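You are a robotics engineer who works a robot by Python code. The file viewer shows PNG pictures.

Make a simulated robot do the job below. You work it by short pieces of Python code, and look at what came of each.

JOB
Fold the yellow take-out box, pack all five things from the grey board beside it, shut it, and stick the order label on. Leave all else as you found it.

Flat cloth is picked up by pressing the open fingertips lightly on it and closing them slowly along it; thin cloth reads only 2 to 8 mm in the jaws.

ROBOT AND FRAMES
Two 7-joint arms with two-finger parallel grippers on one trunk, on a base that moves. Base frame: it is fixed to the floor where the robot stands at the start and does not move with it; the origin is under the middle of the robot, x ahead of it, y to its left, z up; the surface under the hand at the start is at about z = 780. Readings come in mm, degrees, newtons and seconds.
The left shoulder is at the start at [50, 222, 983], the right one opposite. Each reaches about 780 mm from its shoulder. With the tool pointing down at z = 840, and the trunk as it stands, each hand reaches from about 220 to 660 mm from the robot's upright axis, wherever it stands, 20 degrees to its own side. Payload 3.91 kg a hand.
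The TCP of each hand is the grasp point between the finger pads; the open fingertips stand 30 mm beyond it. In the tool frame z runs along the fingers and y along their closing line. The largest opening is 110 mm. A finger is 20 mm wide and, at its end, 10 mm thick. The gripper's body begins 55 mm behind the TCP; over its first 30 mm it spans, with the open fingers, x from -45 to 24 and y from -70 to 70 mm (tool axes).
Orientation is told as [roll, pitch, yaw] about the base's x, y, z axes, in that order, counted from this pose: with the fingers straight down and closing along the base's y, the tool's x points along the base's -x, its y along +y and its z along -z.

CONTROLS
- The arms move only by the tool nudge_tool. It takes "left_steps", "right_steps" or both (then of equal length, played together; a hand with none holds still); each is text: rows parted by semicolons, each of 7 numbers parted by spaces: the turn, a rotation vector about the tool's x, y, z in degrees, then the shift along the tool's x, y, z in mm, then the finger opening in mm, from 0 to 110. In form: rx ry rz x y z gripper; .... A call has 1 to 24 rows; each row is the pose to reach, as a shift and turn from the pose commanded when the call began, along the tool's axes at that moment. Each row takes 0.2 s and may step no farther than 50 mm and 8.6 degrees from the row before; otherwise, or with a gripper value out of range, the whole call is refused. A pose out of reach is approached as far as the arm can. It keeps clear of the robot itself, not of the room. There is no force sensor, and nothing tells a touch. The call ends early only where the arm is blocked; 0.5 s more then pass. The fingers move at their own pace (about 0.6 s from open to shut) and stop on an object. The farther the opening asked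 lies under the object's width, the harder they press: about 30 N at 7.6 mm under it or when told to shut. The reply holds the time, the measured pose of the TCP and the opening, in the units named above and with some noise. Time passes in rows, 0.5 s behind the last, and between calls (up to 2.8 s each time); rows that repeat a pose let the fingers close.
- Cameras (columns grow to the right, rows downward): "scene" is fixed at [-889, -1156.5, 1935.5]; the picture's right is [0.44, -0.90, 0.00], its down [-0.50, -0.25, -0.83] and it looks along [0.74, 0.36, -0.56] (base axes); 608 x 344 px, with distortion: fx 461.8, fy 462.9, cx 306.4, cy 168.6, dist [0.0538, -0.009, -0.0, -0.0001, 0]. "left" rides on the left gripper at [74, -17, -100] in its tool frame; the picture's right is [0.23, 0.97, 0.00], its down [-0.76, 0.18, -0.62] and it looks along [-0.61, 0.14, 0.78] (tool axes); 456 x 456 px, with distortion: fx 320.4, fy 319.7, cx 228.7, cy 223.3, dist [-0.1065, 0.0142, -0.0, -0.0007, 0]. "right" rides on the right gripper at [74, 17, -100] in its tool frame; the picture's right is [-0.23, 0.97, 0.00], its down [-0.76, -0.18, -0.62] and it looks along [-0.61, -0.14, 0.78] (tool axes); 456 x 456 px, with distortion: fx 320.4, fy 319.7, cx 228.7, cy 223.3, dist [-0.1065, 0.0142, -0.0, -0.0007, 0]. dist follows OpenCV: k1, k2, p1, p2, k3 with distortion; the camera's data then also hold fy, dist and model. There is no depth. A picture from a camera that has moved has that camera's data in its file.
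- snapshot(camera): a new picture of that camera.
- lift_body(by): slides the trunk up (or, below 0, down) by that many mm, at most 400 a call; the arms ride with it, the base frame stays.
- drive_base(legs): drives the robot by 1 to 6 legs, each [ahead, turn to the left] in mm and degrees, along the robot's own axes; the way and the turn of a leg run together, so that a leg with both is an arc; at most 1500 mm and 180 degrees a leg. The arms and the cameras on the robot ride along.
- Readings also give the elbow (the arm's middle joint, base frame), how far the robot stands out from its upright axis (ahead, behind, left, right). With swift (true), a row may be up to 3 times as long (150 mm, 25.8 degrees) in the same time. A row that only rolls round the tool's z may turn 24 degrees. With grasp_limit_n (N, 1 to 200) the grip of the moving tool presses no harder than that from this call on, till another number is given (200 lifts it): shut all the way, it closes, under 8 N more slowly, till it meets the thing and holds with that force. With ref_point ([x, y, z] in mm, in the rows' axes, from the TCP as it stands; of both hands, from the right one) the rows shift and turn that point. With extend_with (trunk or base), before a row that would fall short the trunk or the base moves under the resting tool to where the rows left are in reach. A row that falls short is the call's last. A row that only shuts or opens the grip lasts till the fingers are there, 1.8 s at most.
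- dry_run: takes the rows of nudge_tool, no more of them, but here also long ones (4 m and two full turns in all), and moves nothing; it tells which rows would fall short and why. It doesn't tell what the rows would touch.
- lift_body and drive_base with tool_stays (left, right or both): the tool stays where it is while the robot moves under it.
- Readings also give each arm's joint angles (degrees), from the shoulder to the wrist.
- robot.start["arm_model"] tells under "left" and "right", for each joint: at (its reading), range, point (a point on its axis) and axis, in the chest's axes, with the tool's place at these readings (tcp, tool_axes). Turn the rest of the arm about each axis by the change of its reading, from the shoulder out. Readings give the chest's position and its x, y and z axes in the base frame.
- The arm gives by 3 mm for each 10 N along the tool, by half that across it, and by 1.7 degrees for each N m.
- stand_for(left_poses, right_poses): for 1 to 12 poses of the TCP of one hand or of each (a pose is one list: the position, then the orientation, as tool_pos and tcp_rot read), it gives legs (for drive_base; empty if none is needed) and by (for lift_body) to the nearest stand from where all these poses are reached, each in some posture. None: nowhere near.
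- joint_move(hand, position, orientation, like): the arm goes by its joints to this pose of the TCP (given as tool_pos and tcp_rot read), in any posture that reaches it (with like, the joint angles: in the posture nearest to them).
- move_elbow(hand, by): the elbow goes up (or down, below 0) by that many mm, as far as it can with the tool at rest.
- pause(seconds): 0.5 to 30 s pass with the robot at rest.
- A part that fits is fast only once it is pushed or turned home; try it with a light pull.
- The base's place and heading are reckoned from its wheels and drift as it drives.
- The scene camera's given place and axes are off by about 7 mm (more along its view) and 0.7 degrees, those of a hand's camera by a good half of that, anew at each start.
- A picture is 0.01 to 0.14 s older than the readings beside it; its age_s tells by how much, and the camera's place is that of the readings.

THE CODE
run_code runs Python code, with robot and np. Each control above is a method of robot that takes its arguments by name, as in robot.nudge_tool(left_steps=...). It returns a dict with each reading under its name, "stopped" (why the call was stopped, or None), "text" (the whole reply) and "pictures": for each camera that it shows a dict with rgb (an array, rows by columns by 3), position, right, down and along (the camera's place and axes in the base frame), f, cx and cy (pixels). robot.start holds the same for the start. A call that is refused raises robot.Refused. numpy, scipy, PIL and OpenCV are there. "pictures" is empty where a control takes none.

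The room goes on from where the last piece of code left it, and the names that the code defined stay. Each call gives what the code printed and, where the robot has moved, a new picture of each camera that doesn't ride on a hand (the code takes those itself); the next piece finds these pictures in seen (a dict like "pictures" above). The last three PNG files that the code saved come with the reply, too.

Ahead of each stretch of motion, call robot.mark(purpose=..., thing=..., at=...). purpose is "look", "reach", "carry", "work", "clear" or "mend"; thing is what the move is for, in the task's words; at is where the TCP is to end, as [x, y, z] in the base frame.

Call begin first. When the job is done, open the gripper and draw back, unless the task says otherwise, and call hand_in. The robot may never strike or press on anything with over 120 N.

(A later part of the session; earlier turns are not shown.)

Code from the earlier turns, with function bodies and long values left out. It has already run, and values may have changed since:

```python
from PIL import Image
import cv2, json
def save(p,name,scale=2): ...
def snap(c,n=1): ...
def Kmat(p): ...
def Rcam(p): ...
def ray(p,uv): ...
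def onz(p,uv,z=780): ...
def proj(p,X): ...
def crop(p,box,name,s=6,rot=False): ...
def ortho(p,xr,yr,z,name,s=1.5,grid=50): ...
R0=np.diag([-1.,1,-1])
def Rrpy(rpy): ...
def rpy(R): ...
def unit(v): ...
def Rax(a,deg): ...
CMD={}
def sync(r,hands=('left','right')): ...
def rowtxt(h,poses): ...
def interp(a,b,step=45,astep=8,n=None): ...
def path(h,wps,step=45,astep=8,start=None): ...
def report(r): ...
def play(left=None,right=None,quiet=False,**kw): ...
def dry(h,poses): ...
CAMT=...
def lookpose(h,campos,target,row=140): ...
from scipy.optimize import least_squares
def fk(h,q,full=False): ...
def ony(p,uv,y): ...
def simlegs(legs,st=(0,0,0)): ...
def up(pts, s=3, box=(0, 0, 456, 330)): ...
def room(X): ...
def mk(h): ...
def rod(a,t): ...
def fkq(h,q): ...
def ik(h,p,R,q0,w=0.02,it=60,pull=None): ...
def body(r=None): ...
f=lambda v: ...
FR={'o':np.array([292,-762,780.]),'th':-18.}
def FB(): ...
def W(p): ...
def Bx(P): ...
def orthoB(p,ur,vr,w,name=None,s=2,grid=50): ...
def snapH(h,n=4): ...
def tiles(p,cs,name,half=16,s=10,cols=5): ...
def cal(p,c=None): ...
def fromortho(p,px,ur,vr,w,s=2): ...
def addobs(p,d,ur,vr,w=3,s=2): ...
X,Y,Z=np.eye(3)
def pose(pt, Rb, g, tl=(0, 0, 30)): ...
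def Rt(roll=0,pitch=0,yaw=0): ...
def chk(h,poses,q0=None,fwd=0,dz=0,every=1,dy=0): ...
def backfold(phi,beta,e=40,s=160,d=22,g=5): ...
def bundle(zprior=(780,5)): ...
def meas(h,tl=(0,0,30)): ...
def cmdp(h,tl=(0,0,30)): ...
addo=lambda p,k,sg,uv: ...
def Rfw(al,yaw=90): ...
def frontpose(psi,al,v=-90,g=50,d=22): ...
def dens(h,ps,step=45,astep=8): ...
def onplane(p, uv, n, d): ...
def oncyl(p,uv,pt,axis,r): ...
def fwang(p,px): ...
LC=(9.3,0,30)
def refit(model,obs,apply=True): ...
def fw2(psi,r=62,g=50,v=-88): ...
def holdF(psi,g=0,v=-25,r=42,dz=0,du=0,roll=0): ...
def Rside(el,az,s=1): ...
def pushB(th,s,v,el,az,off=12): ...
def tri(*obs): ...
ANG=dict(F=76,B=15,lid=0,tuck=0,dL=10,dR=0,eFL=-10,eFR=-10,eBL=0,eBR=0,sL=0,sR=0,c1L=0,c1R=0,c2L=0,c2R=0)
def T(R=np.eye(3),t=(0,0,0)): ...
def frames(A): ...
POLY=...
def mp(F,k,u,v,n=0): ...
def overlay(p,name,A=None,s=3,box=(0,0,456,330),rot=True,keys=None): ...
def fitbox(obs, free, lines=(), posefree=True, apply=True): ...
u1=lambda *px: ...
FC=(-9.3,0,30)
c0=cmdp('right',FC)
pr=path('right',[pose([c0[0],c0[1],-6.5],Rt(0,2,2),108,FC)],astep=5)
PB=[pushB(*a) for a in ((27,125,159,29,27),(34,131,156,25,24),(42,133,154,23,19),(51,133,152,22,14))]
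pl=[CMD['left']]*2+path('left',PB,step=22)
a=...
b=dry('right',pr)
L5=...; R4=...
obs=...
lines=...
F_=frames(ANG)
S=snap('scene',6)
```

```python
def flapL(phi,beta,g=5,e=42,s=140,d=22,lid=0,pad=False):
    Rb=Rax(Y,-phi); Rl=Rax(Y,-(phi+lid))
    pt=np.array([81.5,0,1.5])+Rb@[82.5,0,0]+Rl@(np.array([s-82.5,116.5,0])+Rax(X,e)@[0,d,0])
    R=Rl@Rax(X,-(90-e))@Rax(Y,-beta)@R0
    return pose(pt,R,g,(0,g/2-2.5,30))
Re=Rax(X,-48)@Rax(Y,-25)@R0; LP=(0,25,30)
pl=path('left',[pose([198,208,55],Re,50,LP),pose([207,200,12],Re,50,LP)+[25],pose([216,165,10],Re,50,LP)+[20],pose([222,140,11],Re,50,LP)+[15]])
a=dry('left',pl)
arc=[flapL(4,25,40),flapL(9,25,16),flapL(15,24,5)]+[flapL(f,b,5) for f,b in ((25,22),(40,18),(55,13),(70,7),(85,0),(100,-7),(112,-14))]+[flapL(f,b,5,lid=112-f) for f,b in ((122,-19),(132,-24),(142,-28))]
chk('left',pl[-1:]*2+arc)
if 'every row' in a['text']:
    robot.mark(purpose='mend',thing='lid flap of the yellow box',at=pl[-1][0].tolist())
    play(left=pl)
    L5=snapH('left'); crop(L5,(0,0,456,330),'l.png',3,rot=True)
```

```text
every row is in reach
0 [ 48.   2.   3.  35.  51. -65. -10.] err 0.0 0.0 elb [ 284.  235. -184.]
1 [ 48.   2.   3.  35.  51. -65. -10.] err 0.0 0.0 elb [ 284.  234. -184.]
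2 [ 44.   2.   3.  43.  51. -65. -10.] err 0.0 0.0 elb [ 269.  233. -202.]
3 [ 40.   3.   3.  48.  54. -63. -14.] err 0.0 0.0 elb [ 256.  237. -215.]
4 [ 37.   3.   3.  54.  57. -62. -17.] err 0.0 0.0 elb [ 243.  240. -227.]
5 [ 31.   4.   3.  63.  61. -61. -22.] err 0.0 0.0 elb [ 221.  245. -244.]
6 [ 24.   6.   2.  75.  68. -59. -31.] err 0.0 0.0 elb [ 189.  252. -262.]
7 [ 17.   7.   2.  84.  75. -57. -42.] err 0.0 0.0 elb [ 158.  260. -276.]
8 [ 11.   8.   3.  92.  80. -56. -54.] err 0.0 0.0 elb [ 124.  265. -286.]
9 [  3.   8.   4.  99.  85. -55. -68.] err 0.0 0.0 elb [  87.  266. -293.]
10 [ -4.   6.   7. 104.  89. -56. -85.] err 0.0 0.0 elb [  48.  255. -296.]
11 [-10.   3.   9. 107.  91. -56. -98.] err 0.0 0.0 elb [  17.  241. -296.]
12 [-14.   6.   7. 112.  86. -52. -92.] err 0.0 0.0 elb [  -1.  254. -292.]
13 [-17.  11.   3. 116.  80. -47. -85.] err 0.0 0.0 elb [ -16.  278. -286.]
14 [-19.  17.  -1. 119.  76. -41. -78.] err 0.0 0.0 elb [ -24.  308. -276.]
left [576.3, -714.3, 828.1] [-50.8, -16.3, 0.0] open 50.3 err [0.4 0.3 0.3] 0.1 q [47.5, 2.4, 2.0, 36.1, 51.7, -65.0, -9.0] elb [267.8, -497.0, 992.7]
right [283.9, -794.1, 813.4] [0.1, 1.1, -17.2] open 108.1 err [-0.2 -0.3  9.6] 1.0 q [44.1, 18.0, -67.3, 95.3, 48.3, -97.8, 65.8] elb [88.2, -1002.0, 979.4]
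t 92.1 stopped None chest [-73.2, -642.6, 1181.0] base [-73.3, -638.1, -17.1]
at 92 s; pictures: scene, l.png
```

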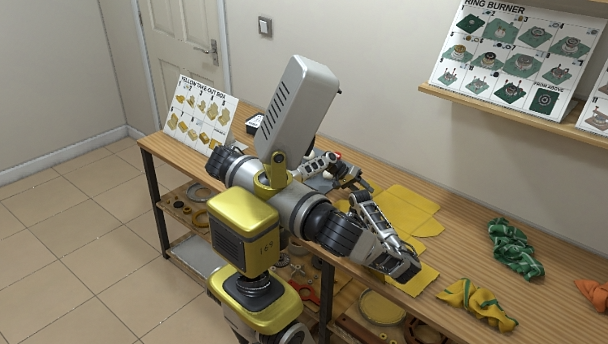

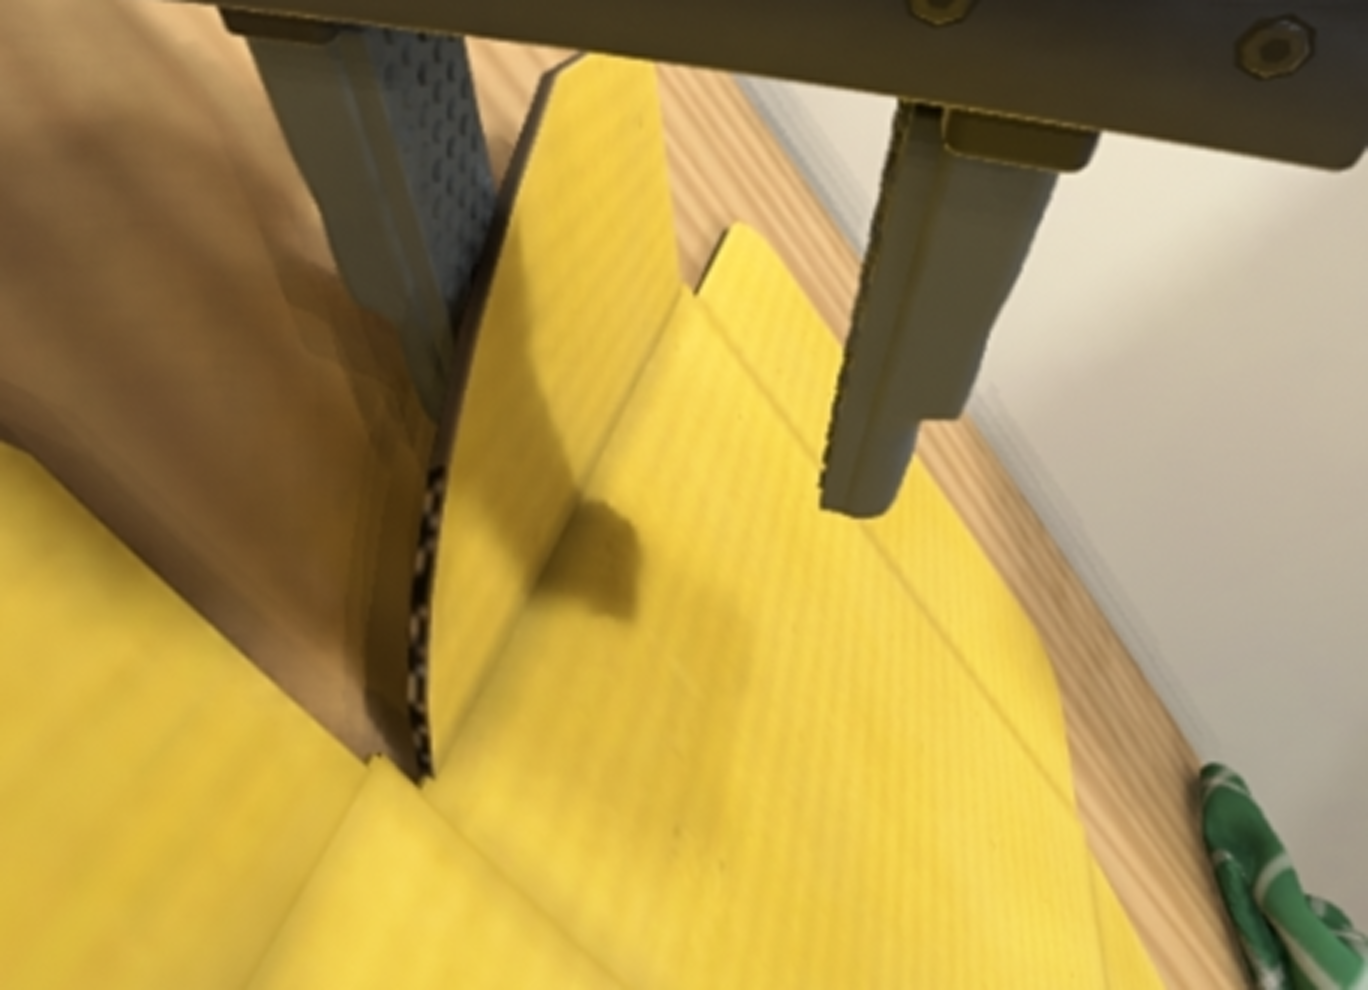

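```python
pl=path('left',[flapL(4,25,42),flapL(9,25,24),flapL(14,24,8),flapL(20,23,5),flapL(28,21,5),flapL(37,19,5),flapL(46,16,5),flapL(55,13,5)],step=30,astep=8.4)
robot.mark(purpose='work',thing='back wall of the yellow box',at=pl[-1][0].tolist())
play(left=pl)
L5=snapH('left'); R4=snapH('right'); ANG.update(B=55,lid=0,dL=42,eBL=0); overlay(L5,'l.png'); overlay(R4,'r.png')
```

```text
left [503.4, -677.0, 909.6] [-65.8, -62.5, 2.0] open 6.3 err [-1.   1.1 -0.7] 0.4 q [17.2, 2.5, 7.3, 85.1, 70.1, -61.3, -43.5] elb [146.4, -459.9, 903.7]
right [283.8, -794.2, 813.4] [0.1, 1.2, -17.2] open 108.1 err [-0.3 -0.4  9.6] 0.9 q [44.1, 18.0, -67.3, 95.3, 48.3, -97.8, 65.8] elb [88.2, -1002.0, 979.4]
t 94.1 stopped None chest [-73.0, -642.6, 1181.1] base [-73.3, -638.1, -17.1]
at 94 s; pictures: scene, l.png, r.png
```

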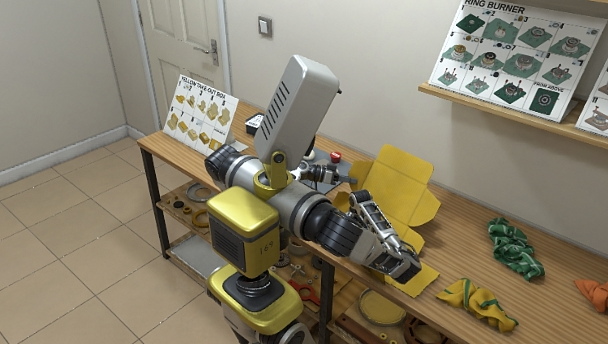

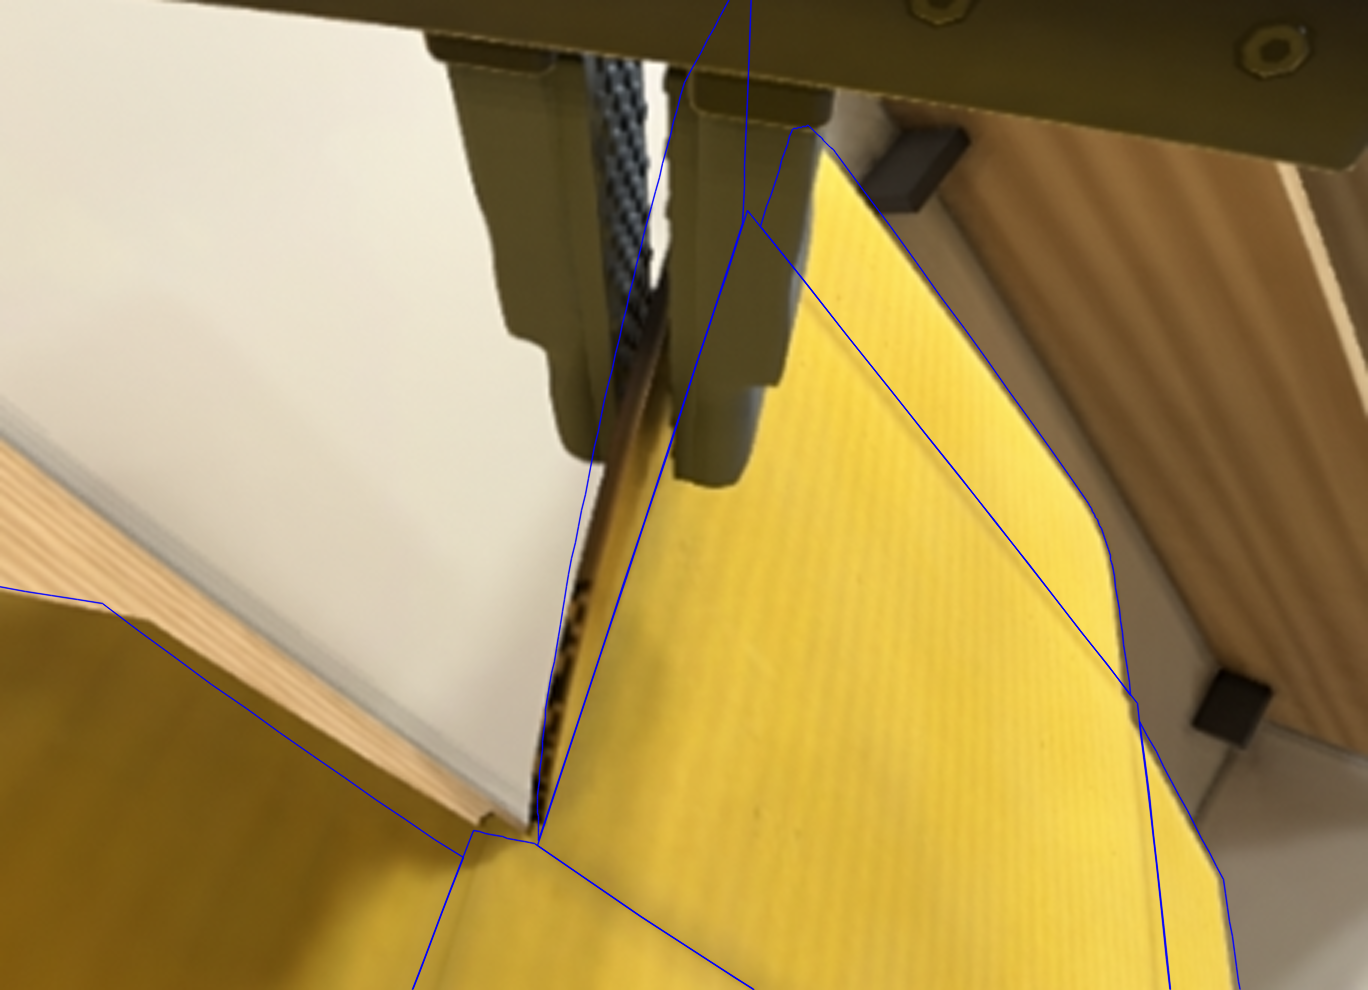

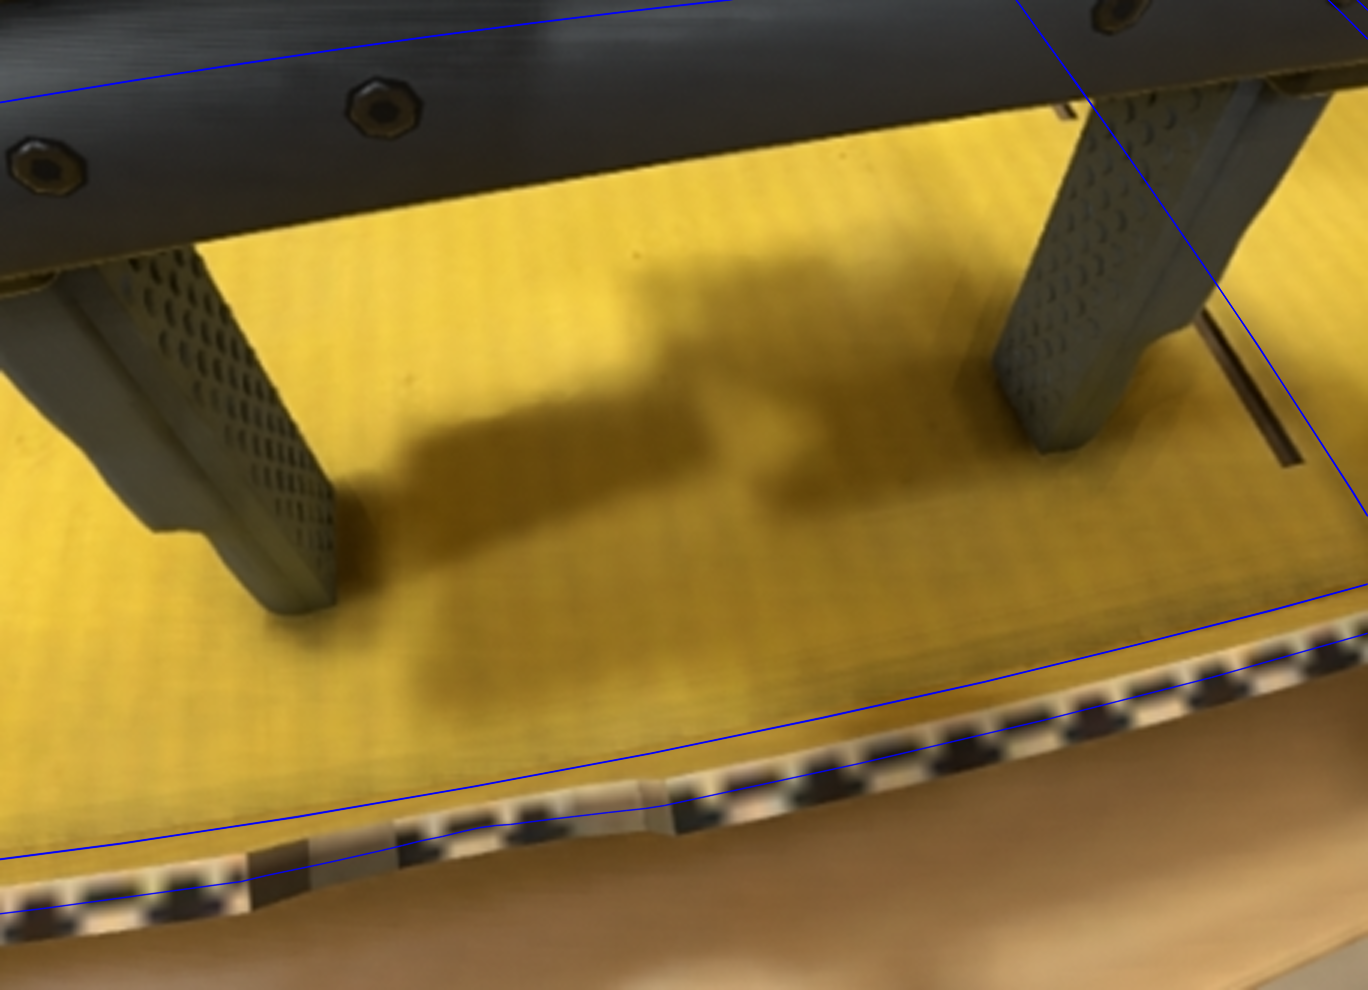

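```python
c0=cmdp('right',LC); print(c0)
pl=path('left',[flapL(f,b,5) for f,b in ((64,10),(73,6),(82,2),(91,-3),(100,-8),(108,-12),(114,-15))],step=30,astep=8.4)
pr=[CMD['right']]*4+path('right',[pose([c0[0],c0[1],-6.5],Rt(0,-13,2),108,LC)],astep=4)
a=dry('left',pl+path('left',[flapL(f,b,5,lid=113-f) for f,b in ((123,-19),(133,-24),(142,-28))],start=pl[-1]))
robot.mark(purpose='work',thing='back wall of the yellow box',at=pl[-1][0].tolist())
play(left=pl,right=pr)
L5=snapH('left'); R4=snapH('right'); ANG.update(B=114); overlay(L5,'l.png'); overlay(R4,'r.png'); S=snap('scene',3); crop(S,(290,110,460,300),'c.png',6)
```

```text
[-50.88939945 -27.11944947  -5.85086936]
every row is in reach
left [370.4, -631.7, 904.0] [96.5, -72.0, -160.5] open 5.3 err [-2.   1.   1.4] 0.9 q [-11.4, -1.0, 11.9, 107.5, 89.9, -59.1, -101.9] elb [3.2, -437.3, 884.1]
right [276.7, -791.6, 813.5] [0.0, -13.3, -17.0] open 108.0 err [ 0.3 -0.1  8.7] 0.3 q [42.2, 21.8, -73.2, 106.4, 33.9, -93.7, 73.6] elb [70.6, -1018.5, 977.4]
t 96.1 stopped None chest [-73.4, -642.3, 1182.8] base [-73.3, -638.1, -17.1]
at 96 s; pictures: scene, l.png, r.png, c.png
```

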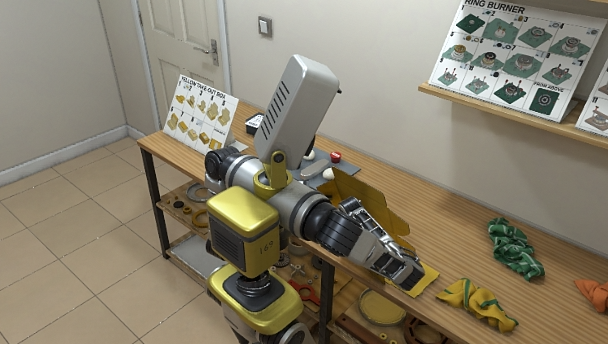

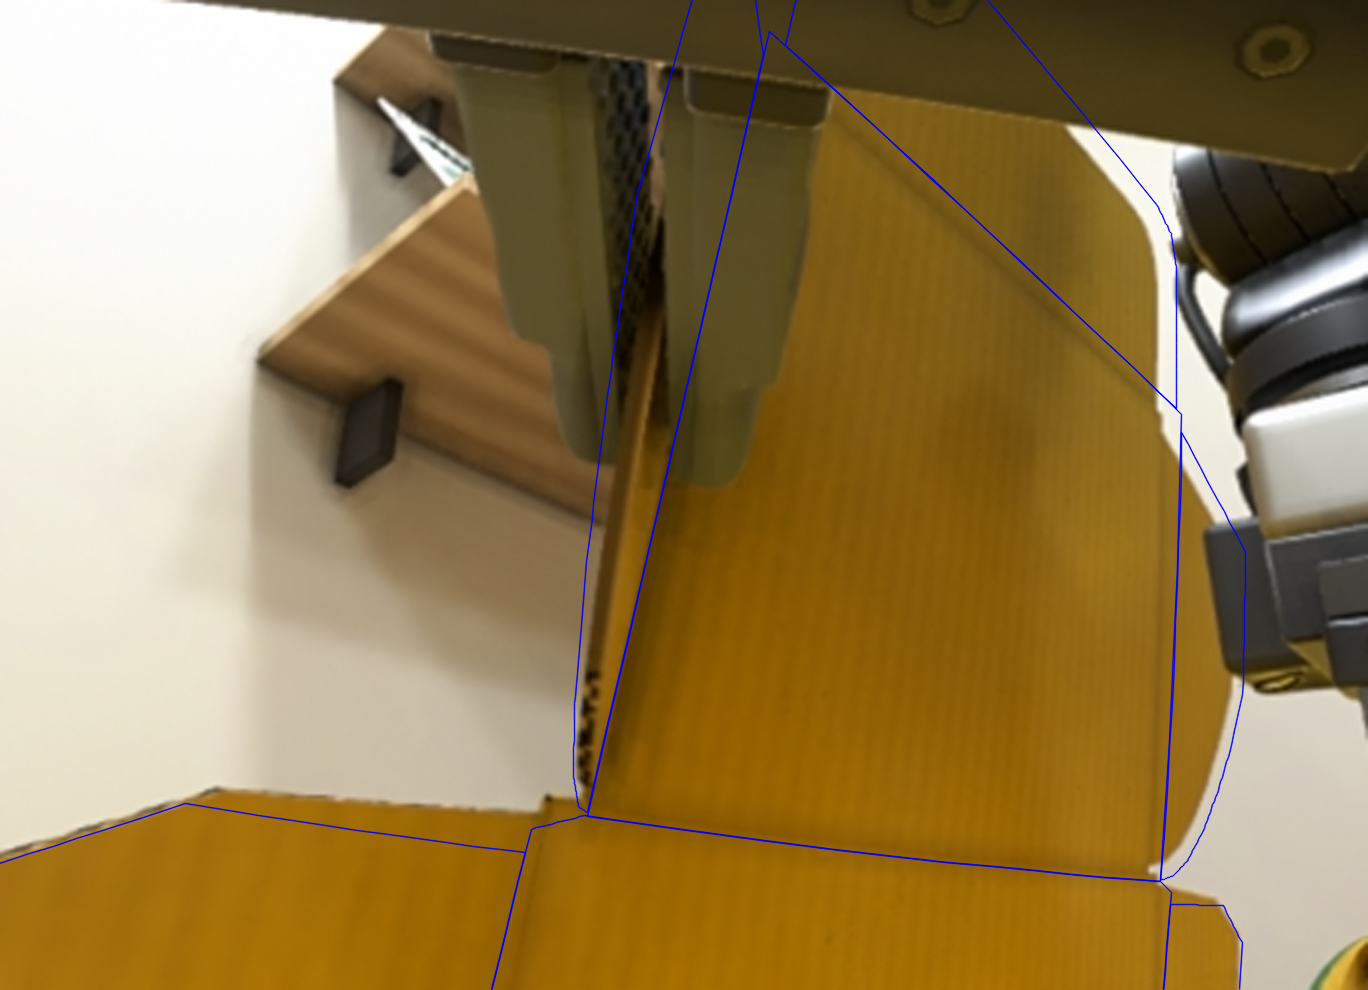

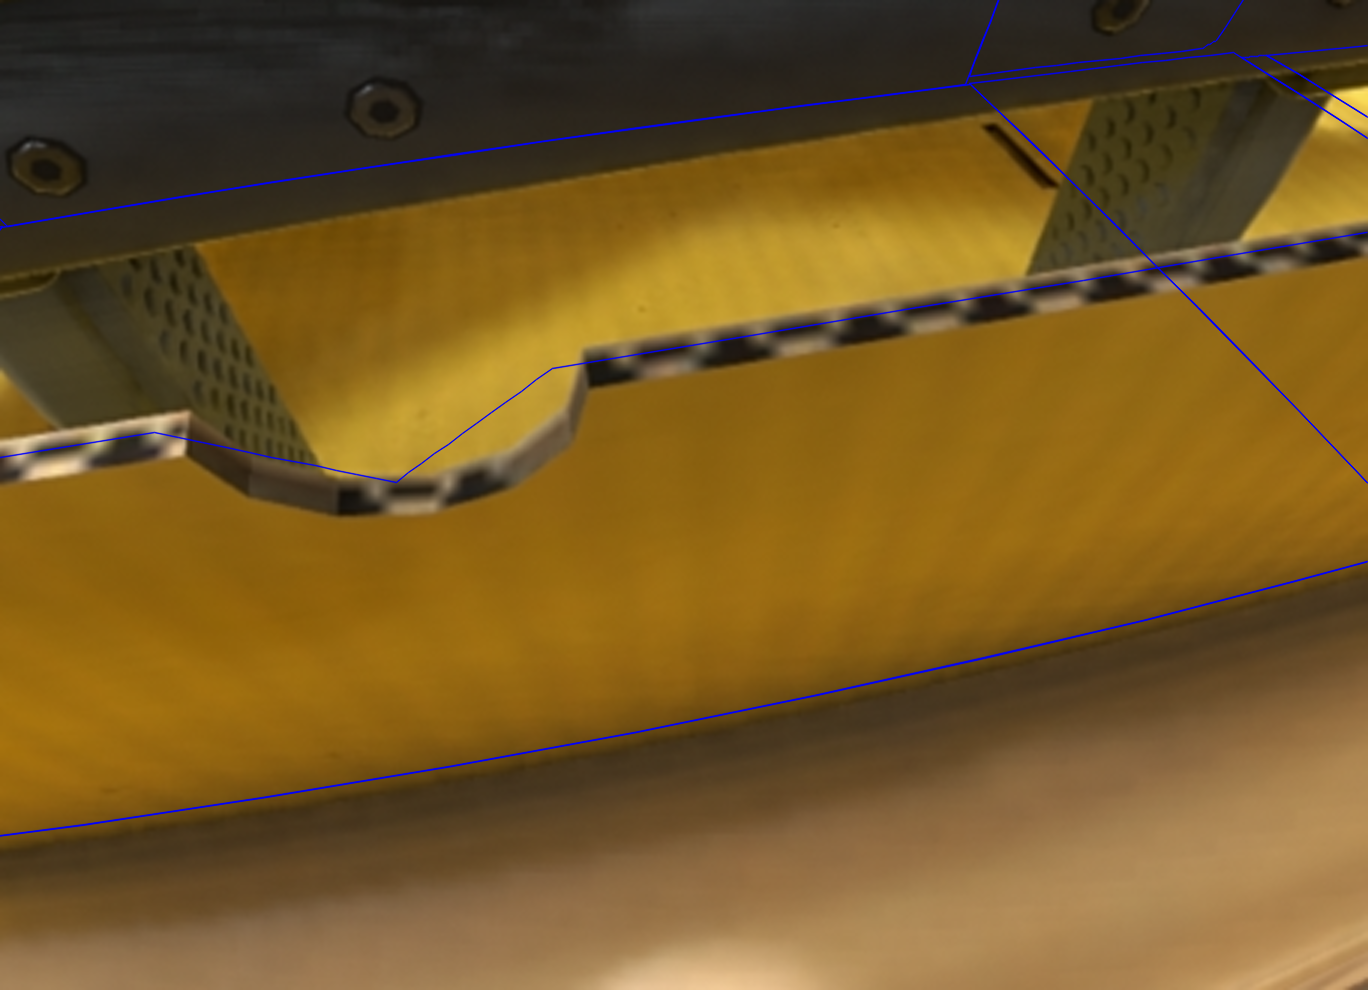

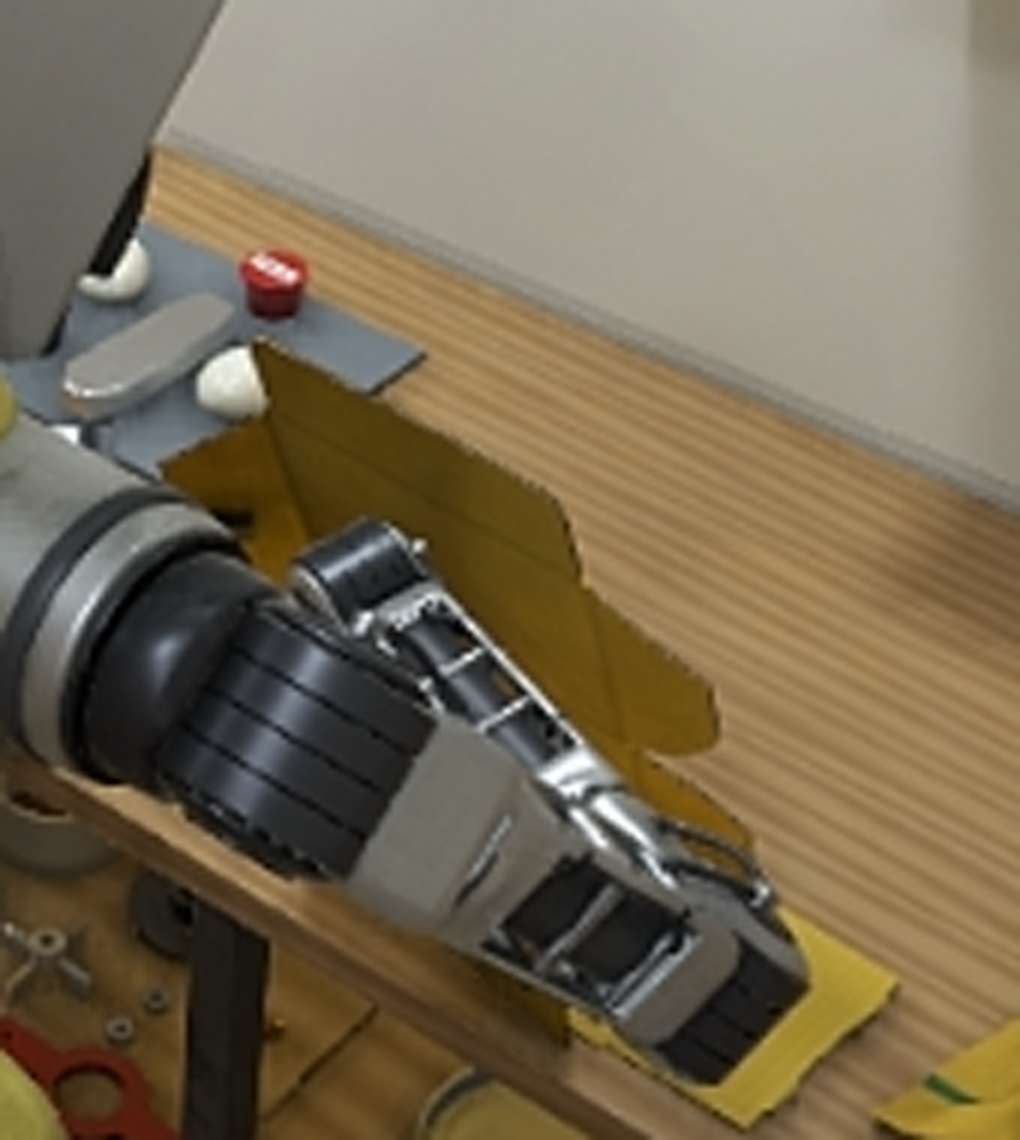

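```python
pl=path('left',[flapL(f,b,5,lid=113-f) for f,b in ((121,-18),(128,-22),(135,-26))],step=15)
robot.mark(purpose='work',thing='back wall of the yellow box',at=pl[-1][0].tolist())
r=play(left=pl)
L5=snapH('left'); R4=snapH('right'); ANG.update(B=135,lid=-22); overlay(L5,'l.png'); overlay(R4,'r.png')
```

```text
left [347.8, -625.5, 894.4] [62.7, -69.9, -125.0] open 6.3 err [-0.6  0.5  2.3] 1.3 q [-17.5, -0.7, 10.0, 117.7, 74.1, -56.3, -89.1] elb [-26.4, -422.4, 895.6]
right [276.7, -791.6, 813.5] [0.0, -13.3, -17.0] open 108.0 err [ 0.3 -0.1  8.7] 0.3 q [42.2, 21.8, -73.1, 106.3, 34.0, -93.7, 73.6] elb [70.6, -1018.5, 977.4]
t 97.3 stopped None chest [-73.4, -642.4, 1182.9] base [-73.3, -638.1, -17.1]
at 97 s; pictures: scene, l.png, r.png
```

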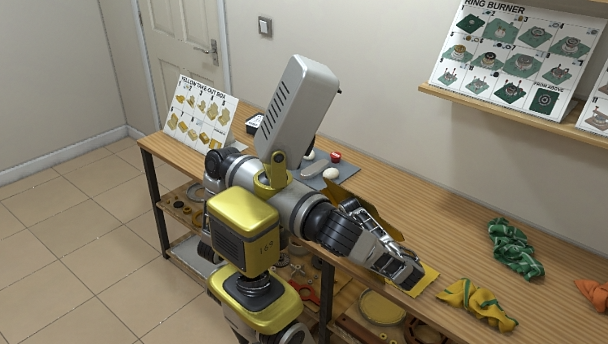

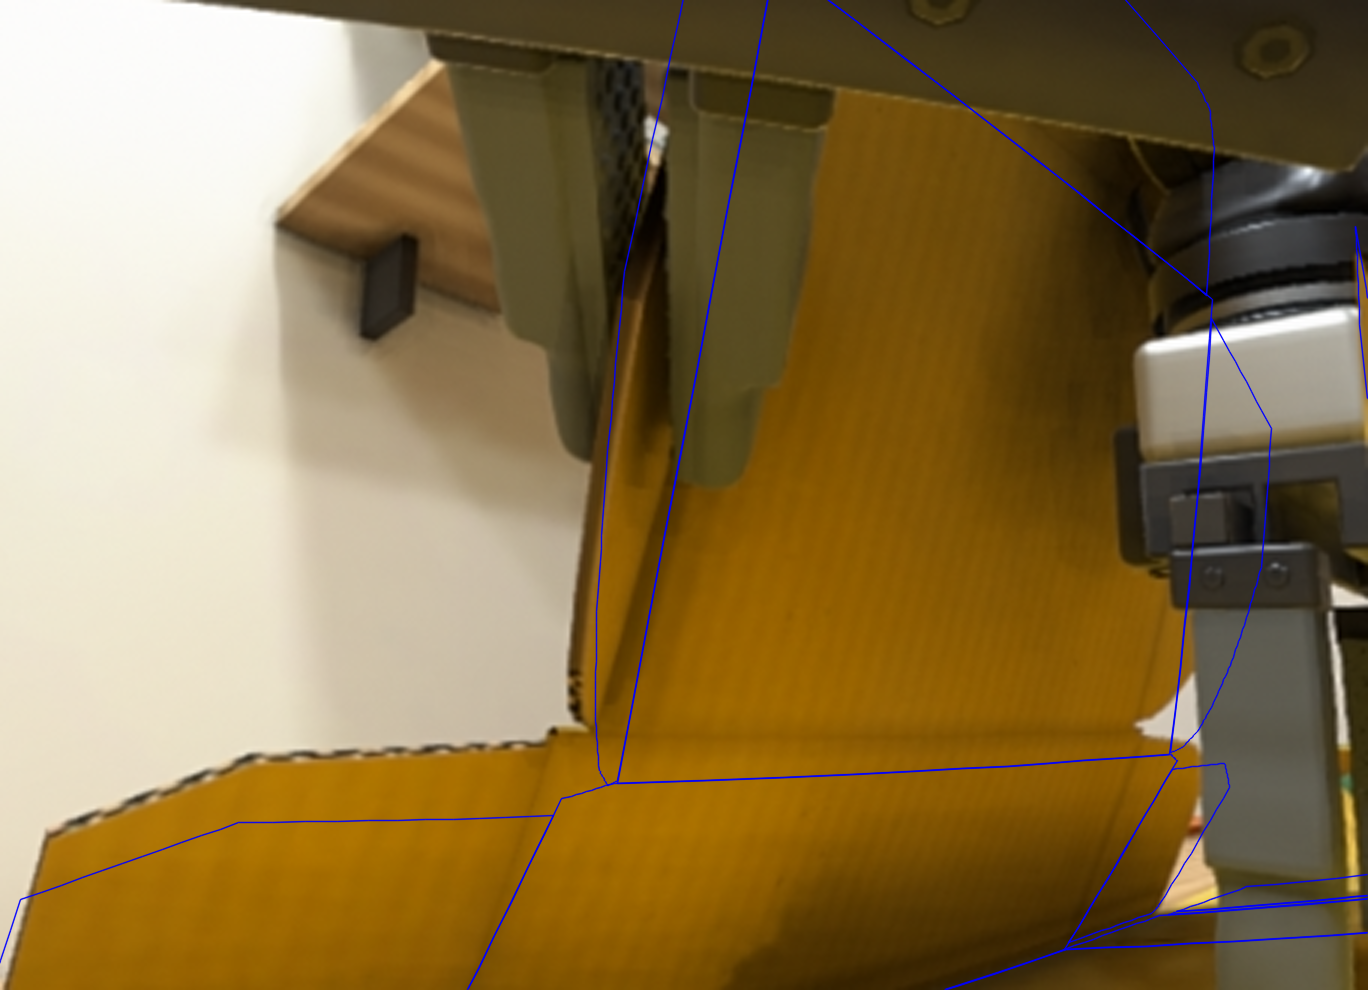

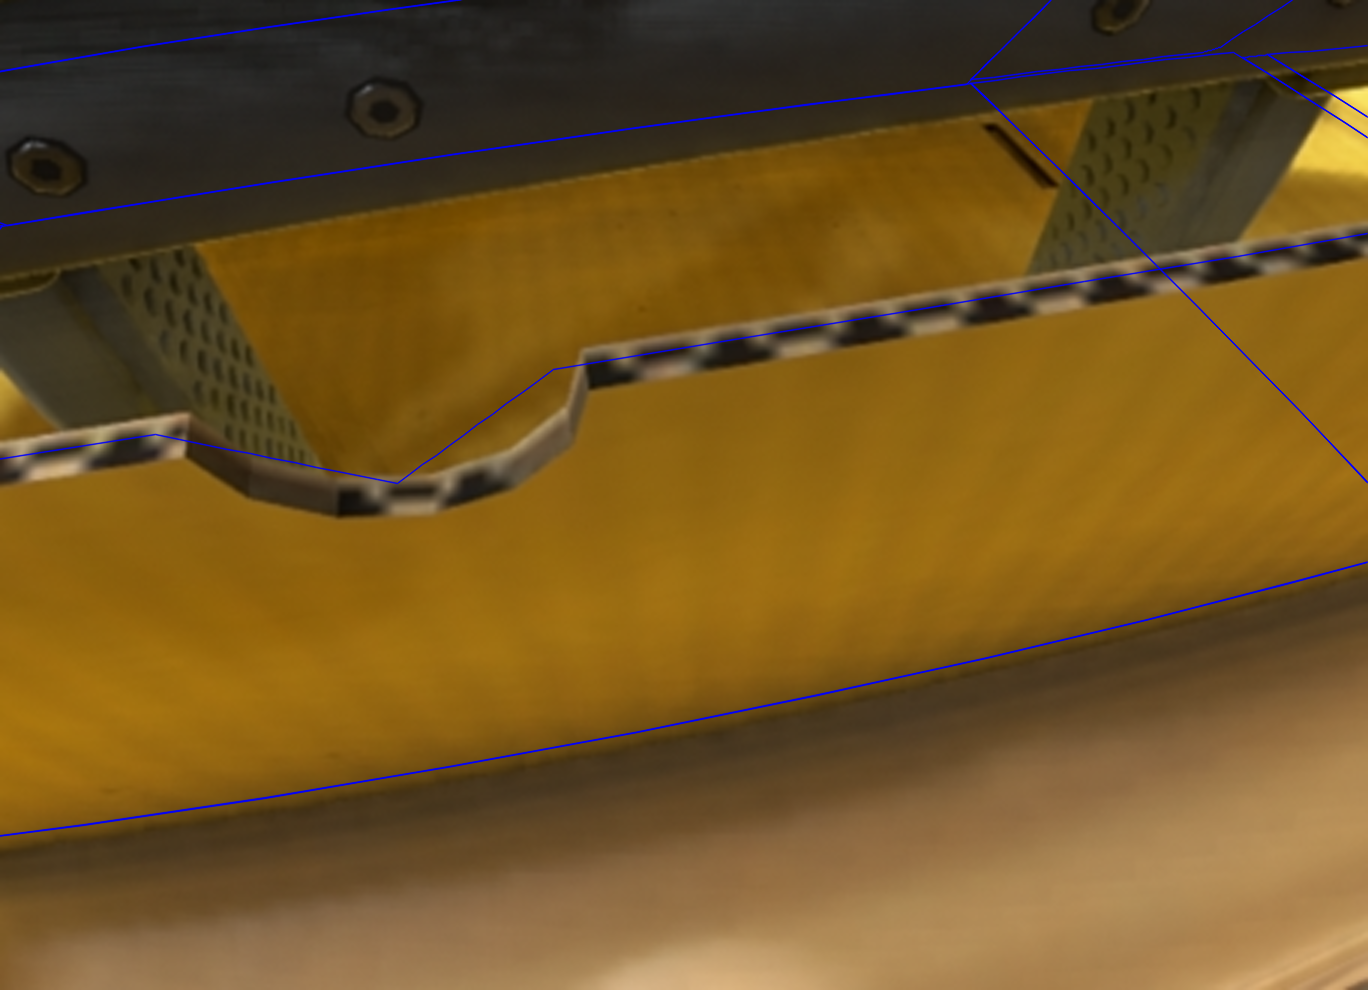

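```python
def campos(h,P): return Bx(P[0]+P[1]@CAMT[h][0])
pl=path('left',[flapL(f,b,5,lid=113-f) for f,b in ((142,-30),(149,-34))],step=15)
print(campos('left',CMD['left']),campos('left',pl[-1]))
if campos('left',pl[-1])[2]>38:
    robot.mark(purpose='work',thing='back wall of the yellow box',at=pl[-1][0].tolist())
    r=play(left=pl)
    L5=snapH('left'); ANG.update(B=141,lid=-25); overlay(L5,'l.png')
    pl=path('left',[flapL(135,-27,8,lid=-22),flapL(115,-18,14,lid=-16),flapL(95,-8,22,lid=-13),flapL(80,0,30,lid=-12),flapL(72,3,50,lid=-12,e=38)],step=35,astep=8.4)
    # keep the flap between the fingers, off the rear pad
    r=play(left=pl)
    L6=snapH('left'); ANG.update(B=70,lid=-12,dL=30); overlay(L6,'l2.png'); S=snap('scene',3); crop(S,(290,110,460,300),'c.png',6)
```

```text
[-112.71128429  232.41262511   54.28164825] [-133.16681827  232.31785067   57.67916165]
left [337.3, -623.3, 887.4] [49.7, -65.9, -110.4] open 6.9 err [1.2 0.1 7.3] 2.4 q [-20.2, -1.1, 8.2, 122.4, 63.4, -55.7, -81.8] elb [-43.7, -422.3, 894.6]
right [276.6, -791.6, 813.5] [0.0, -13.4, -17.0] open 108.0 err [ 0.2 -0.1  8.7] 0.4 q [42.2, 21.8, -73.2, 106.3, 33.9, -93.6, 73.6] elb [70.6, -1018.5, 977.4]
t 98.0 stopped None chest [-73.9, -642.5, 1182.9] base [-73.3, -638.1, -17.1]
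left [463.3, -677.2, 933.7] [-56.5, -62.0, -14.0] open 50.5 err [-1.6 -1.1  0.4] 0.3 q [15.4, 2.9, 7.5, 94.7, 66.7, -72.5, -38.4] elb [141.4, -456.3, 900.7]
right [276.6, -791.6, 813.5] [0.0, -13.3, -17.0] open 108.0 err [ 0.2 -0.1  8.7] 0.3 q [42.2, 21.8, -73.2, 106.3, 34.0, -93.7, 73.6] elb [70.6, -1018.5, 977.4]
t 100.1 stopped None chest [-73.8, -642.6, 1182.8] base [-73.4, -638.1, -17.1]
at 100 s; pictures: scene, l.png, l2.png, c.png
```

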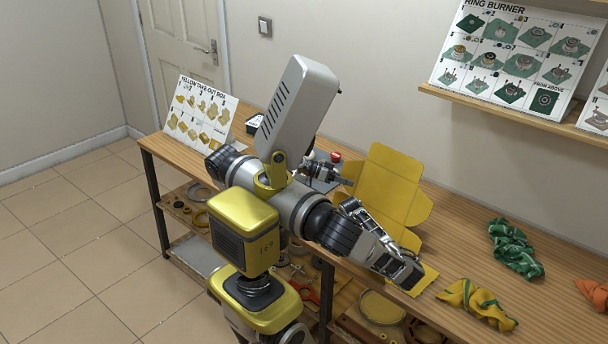

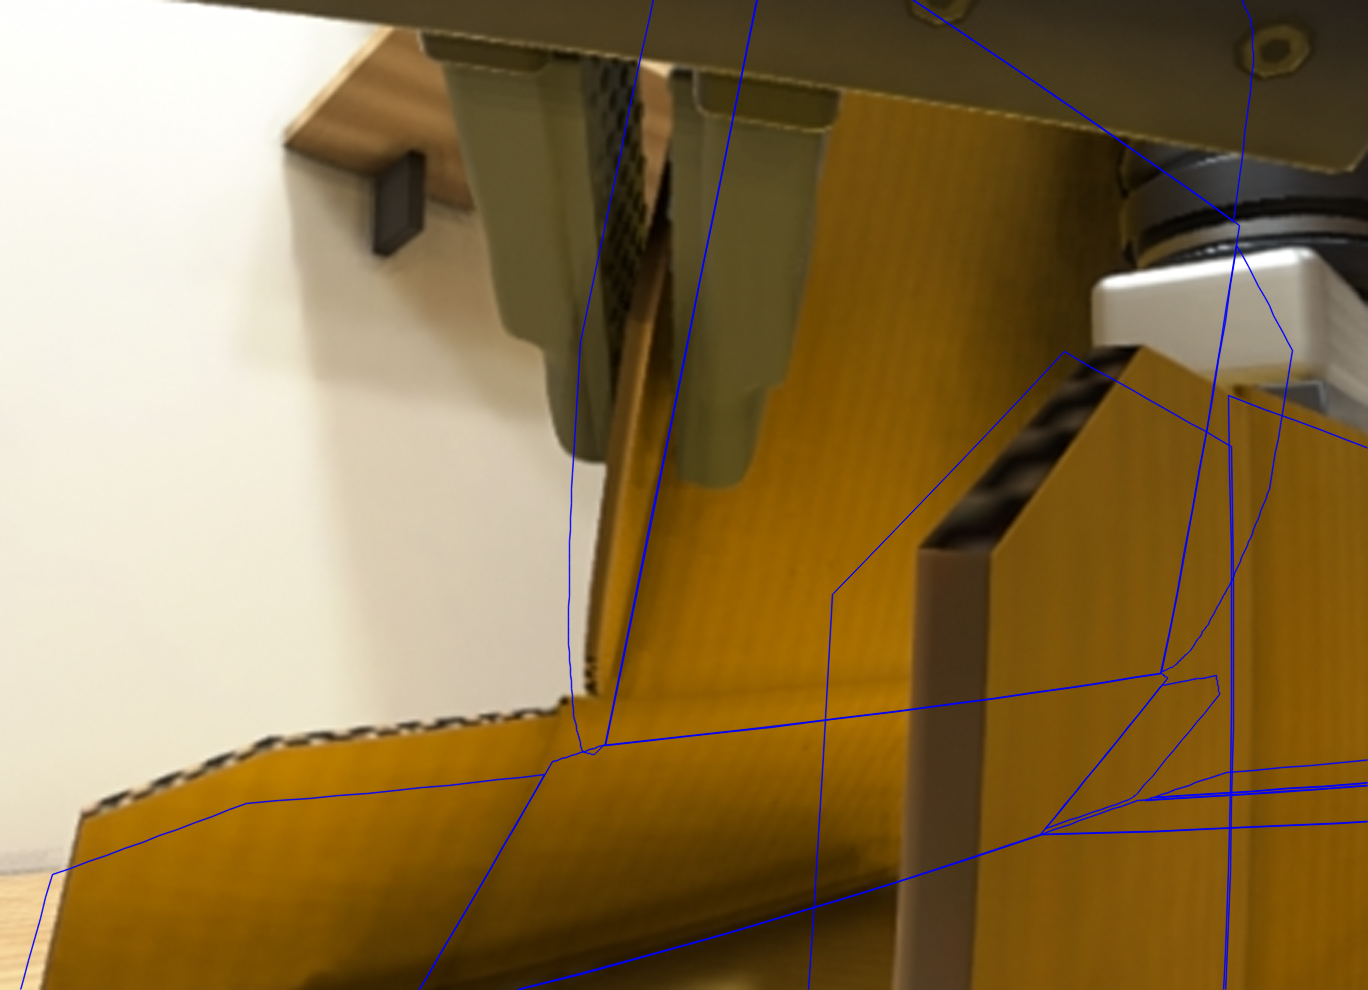

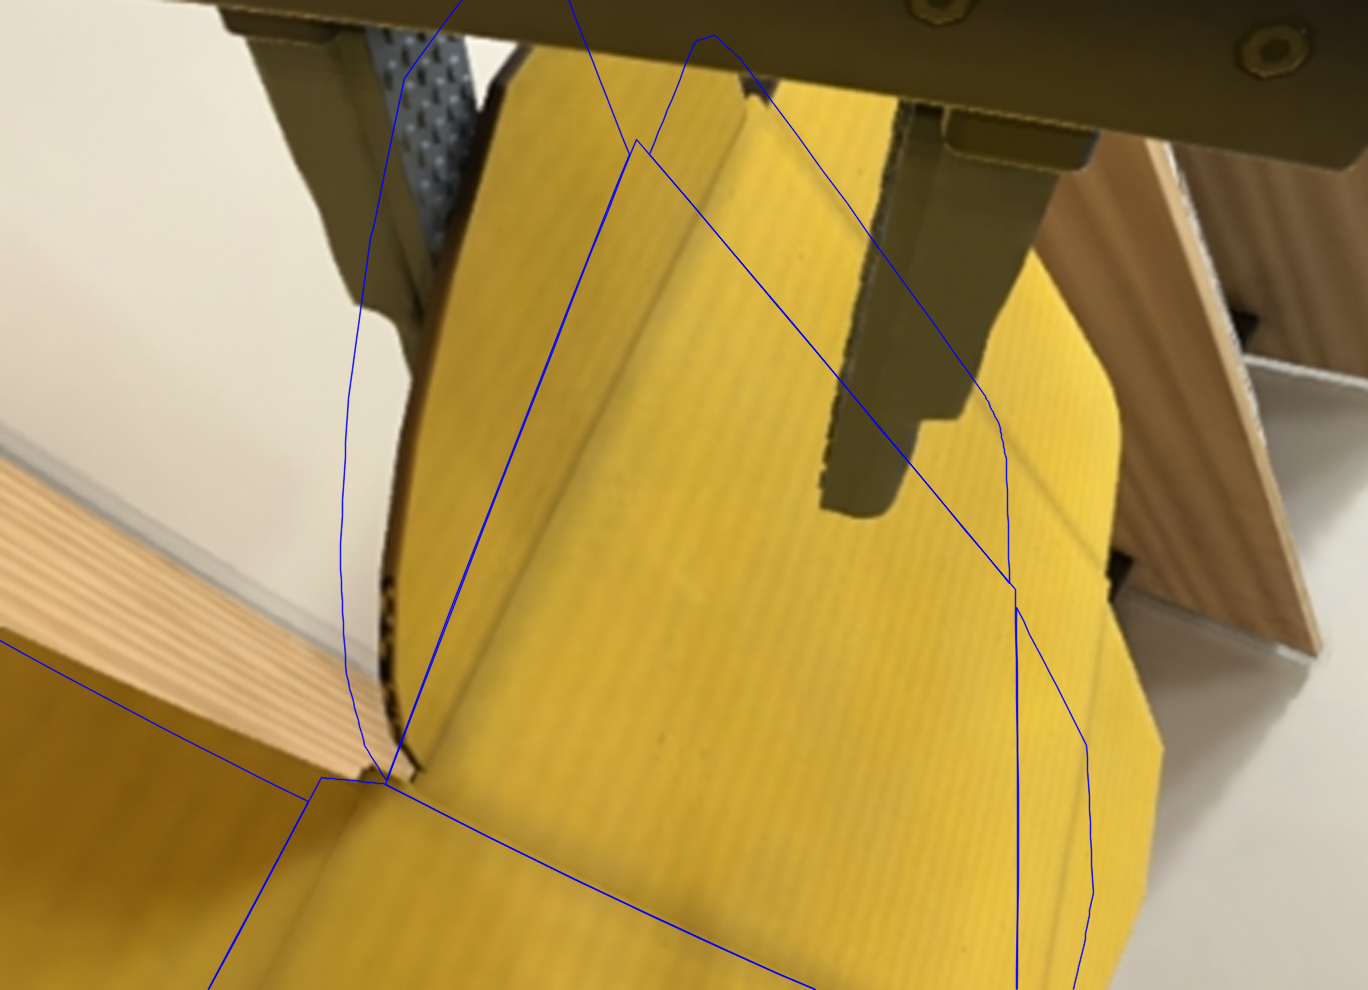

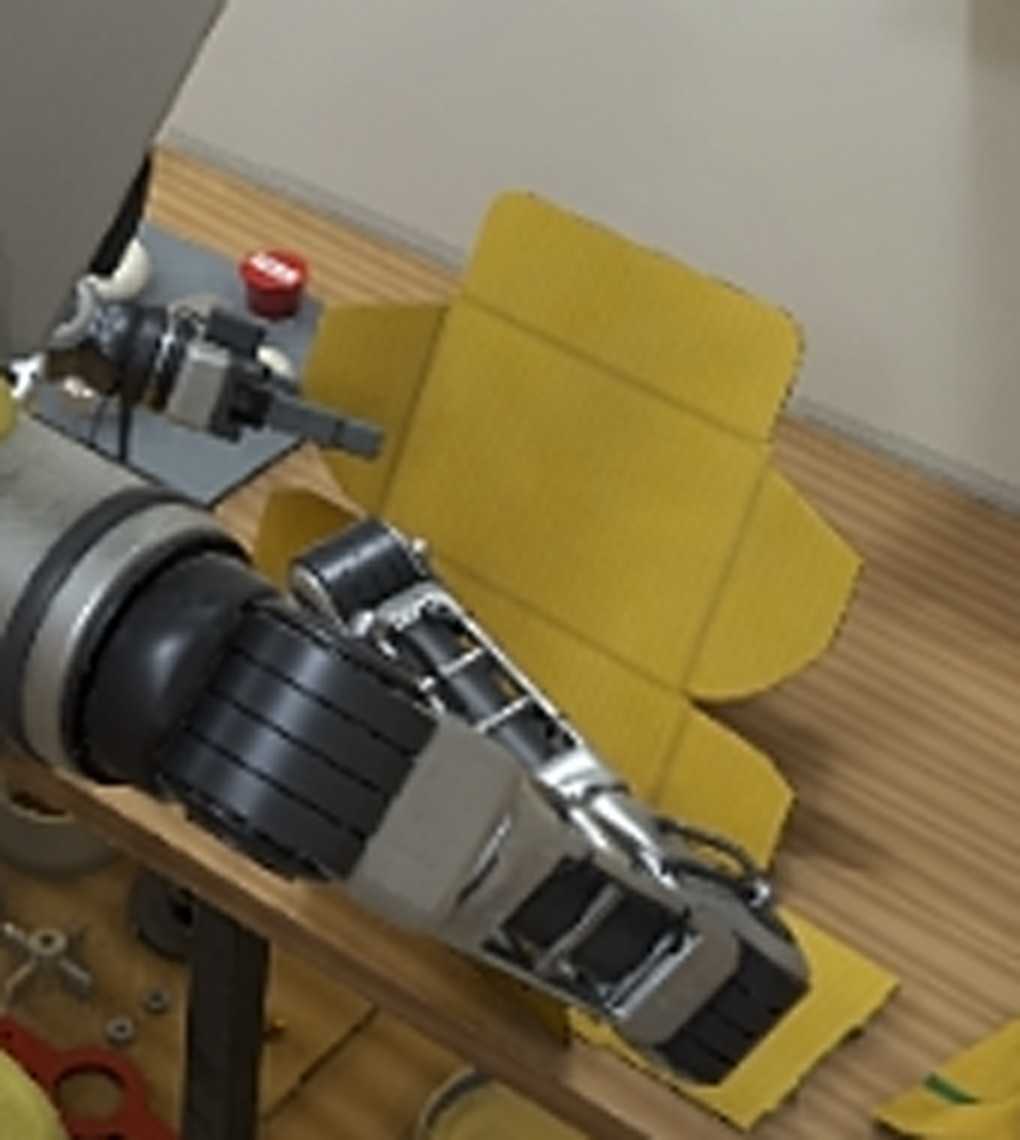

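```python
for n,s in (('L',1),('R',-1)):
    e=[(85,126.5),(85,198),(88,201.5),(145,201.5),(157.6,177.8),(160,126.5)]
    POLY['eB'+n]=[(u,s*v) for u,v in e]; POLY['eF'+n]=[(-u,s*v) for u,v in e]
R4=snapH('right')
obs=[(R4,u1(188,414),'F',(-162.5,11,1.5)),(R4,u1(585,350),'F',(-162.5,-11,1.5)),(R4,u1(1052,186),'base',(26.5,-122.5,1.5)),(R4,u1(989,124),'base',(59.5,-122.5,1.5)),
 (L6,u1(420,772),'lid',(164,117,1.5)),(L6,u1(755,95),'lid',(321,116.5,1.5)),(L6,u1(1107,580),'lid',(321,-116.5,1.5)),(L6,u1(1163,748),'dR',(289,-189.5,1.5)),(L6,u1(1145,895),'dR',(233,-189.5,1.5)),(L6,u1(503,82),'dL',(233,189.5,1.5))]
lines=[(R4,u1(*px),'F',(-162.5,-100,1.5),(-162.5,100,1.5)) for px in ((5,440),(1360,226))]+[(R4,u1(*px),'F',(-81.5,-100,-1.5),(-81.5,100,-1.5)) for px in ((5,845),(1360,575))]+[(L6,u1(262,985),'B',(90,125,1.5),(160,125,1.5)),(L6,u1(5,628),'eBL',(160,126.5,1.5),(157.6,177.8,1.5))]
fitbox(obs,['F','B','lid','dL','eBL','dR'],lines)
overlay(L6,'l.png')
```

```text
shift [ 0.2 -1.4  0.1] sd [0.7 0.4 0.2] {'F': (74.3, 0.6), 'B': (72.6, 1.0), 'lid': (-3.6, 1.4), 'dL': (33.1, 1.0), 'eBL': (-49.0, 75.4), 'dR': (0.7, 0.9)} max res 3.2
at 100 s; pictures: l.png
```

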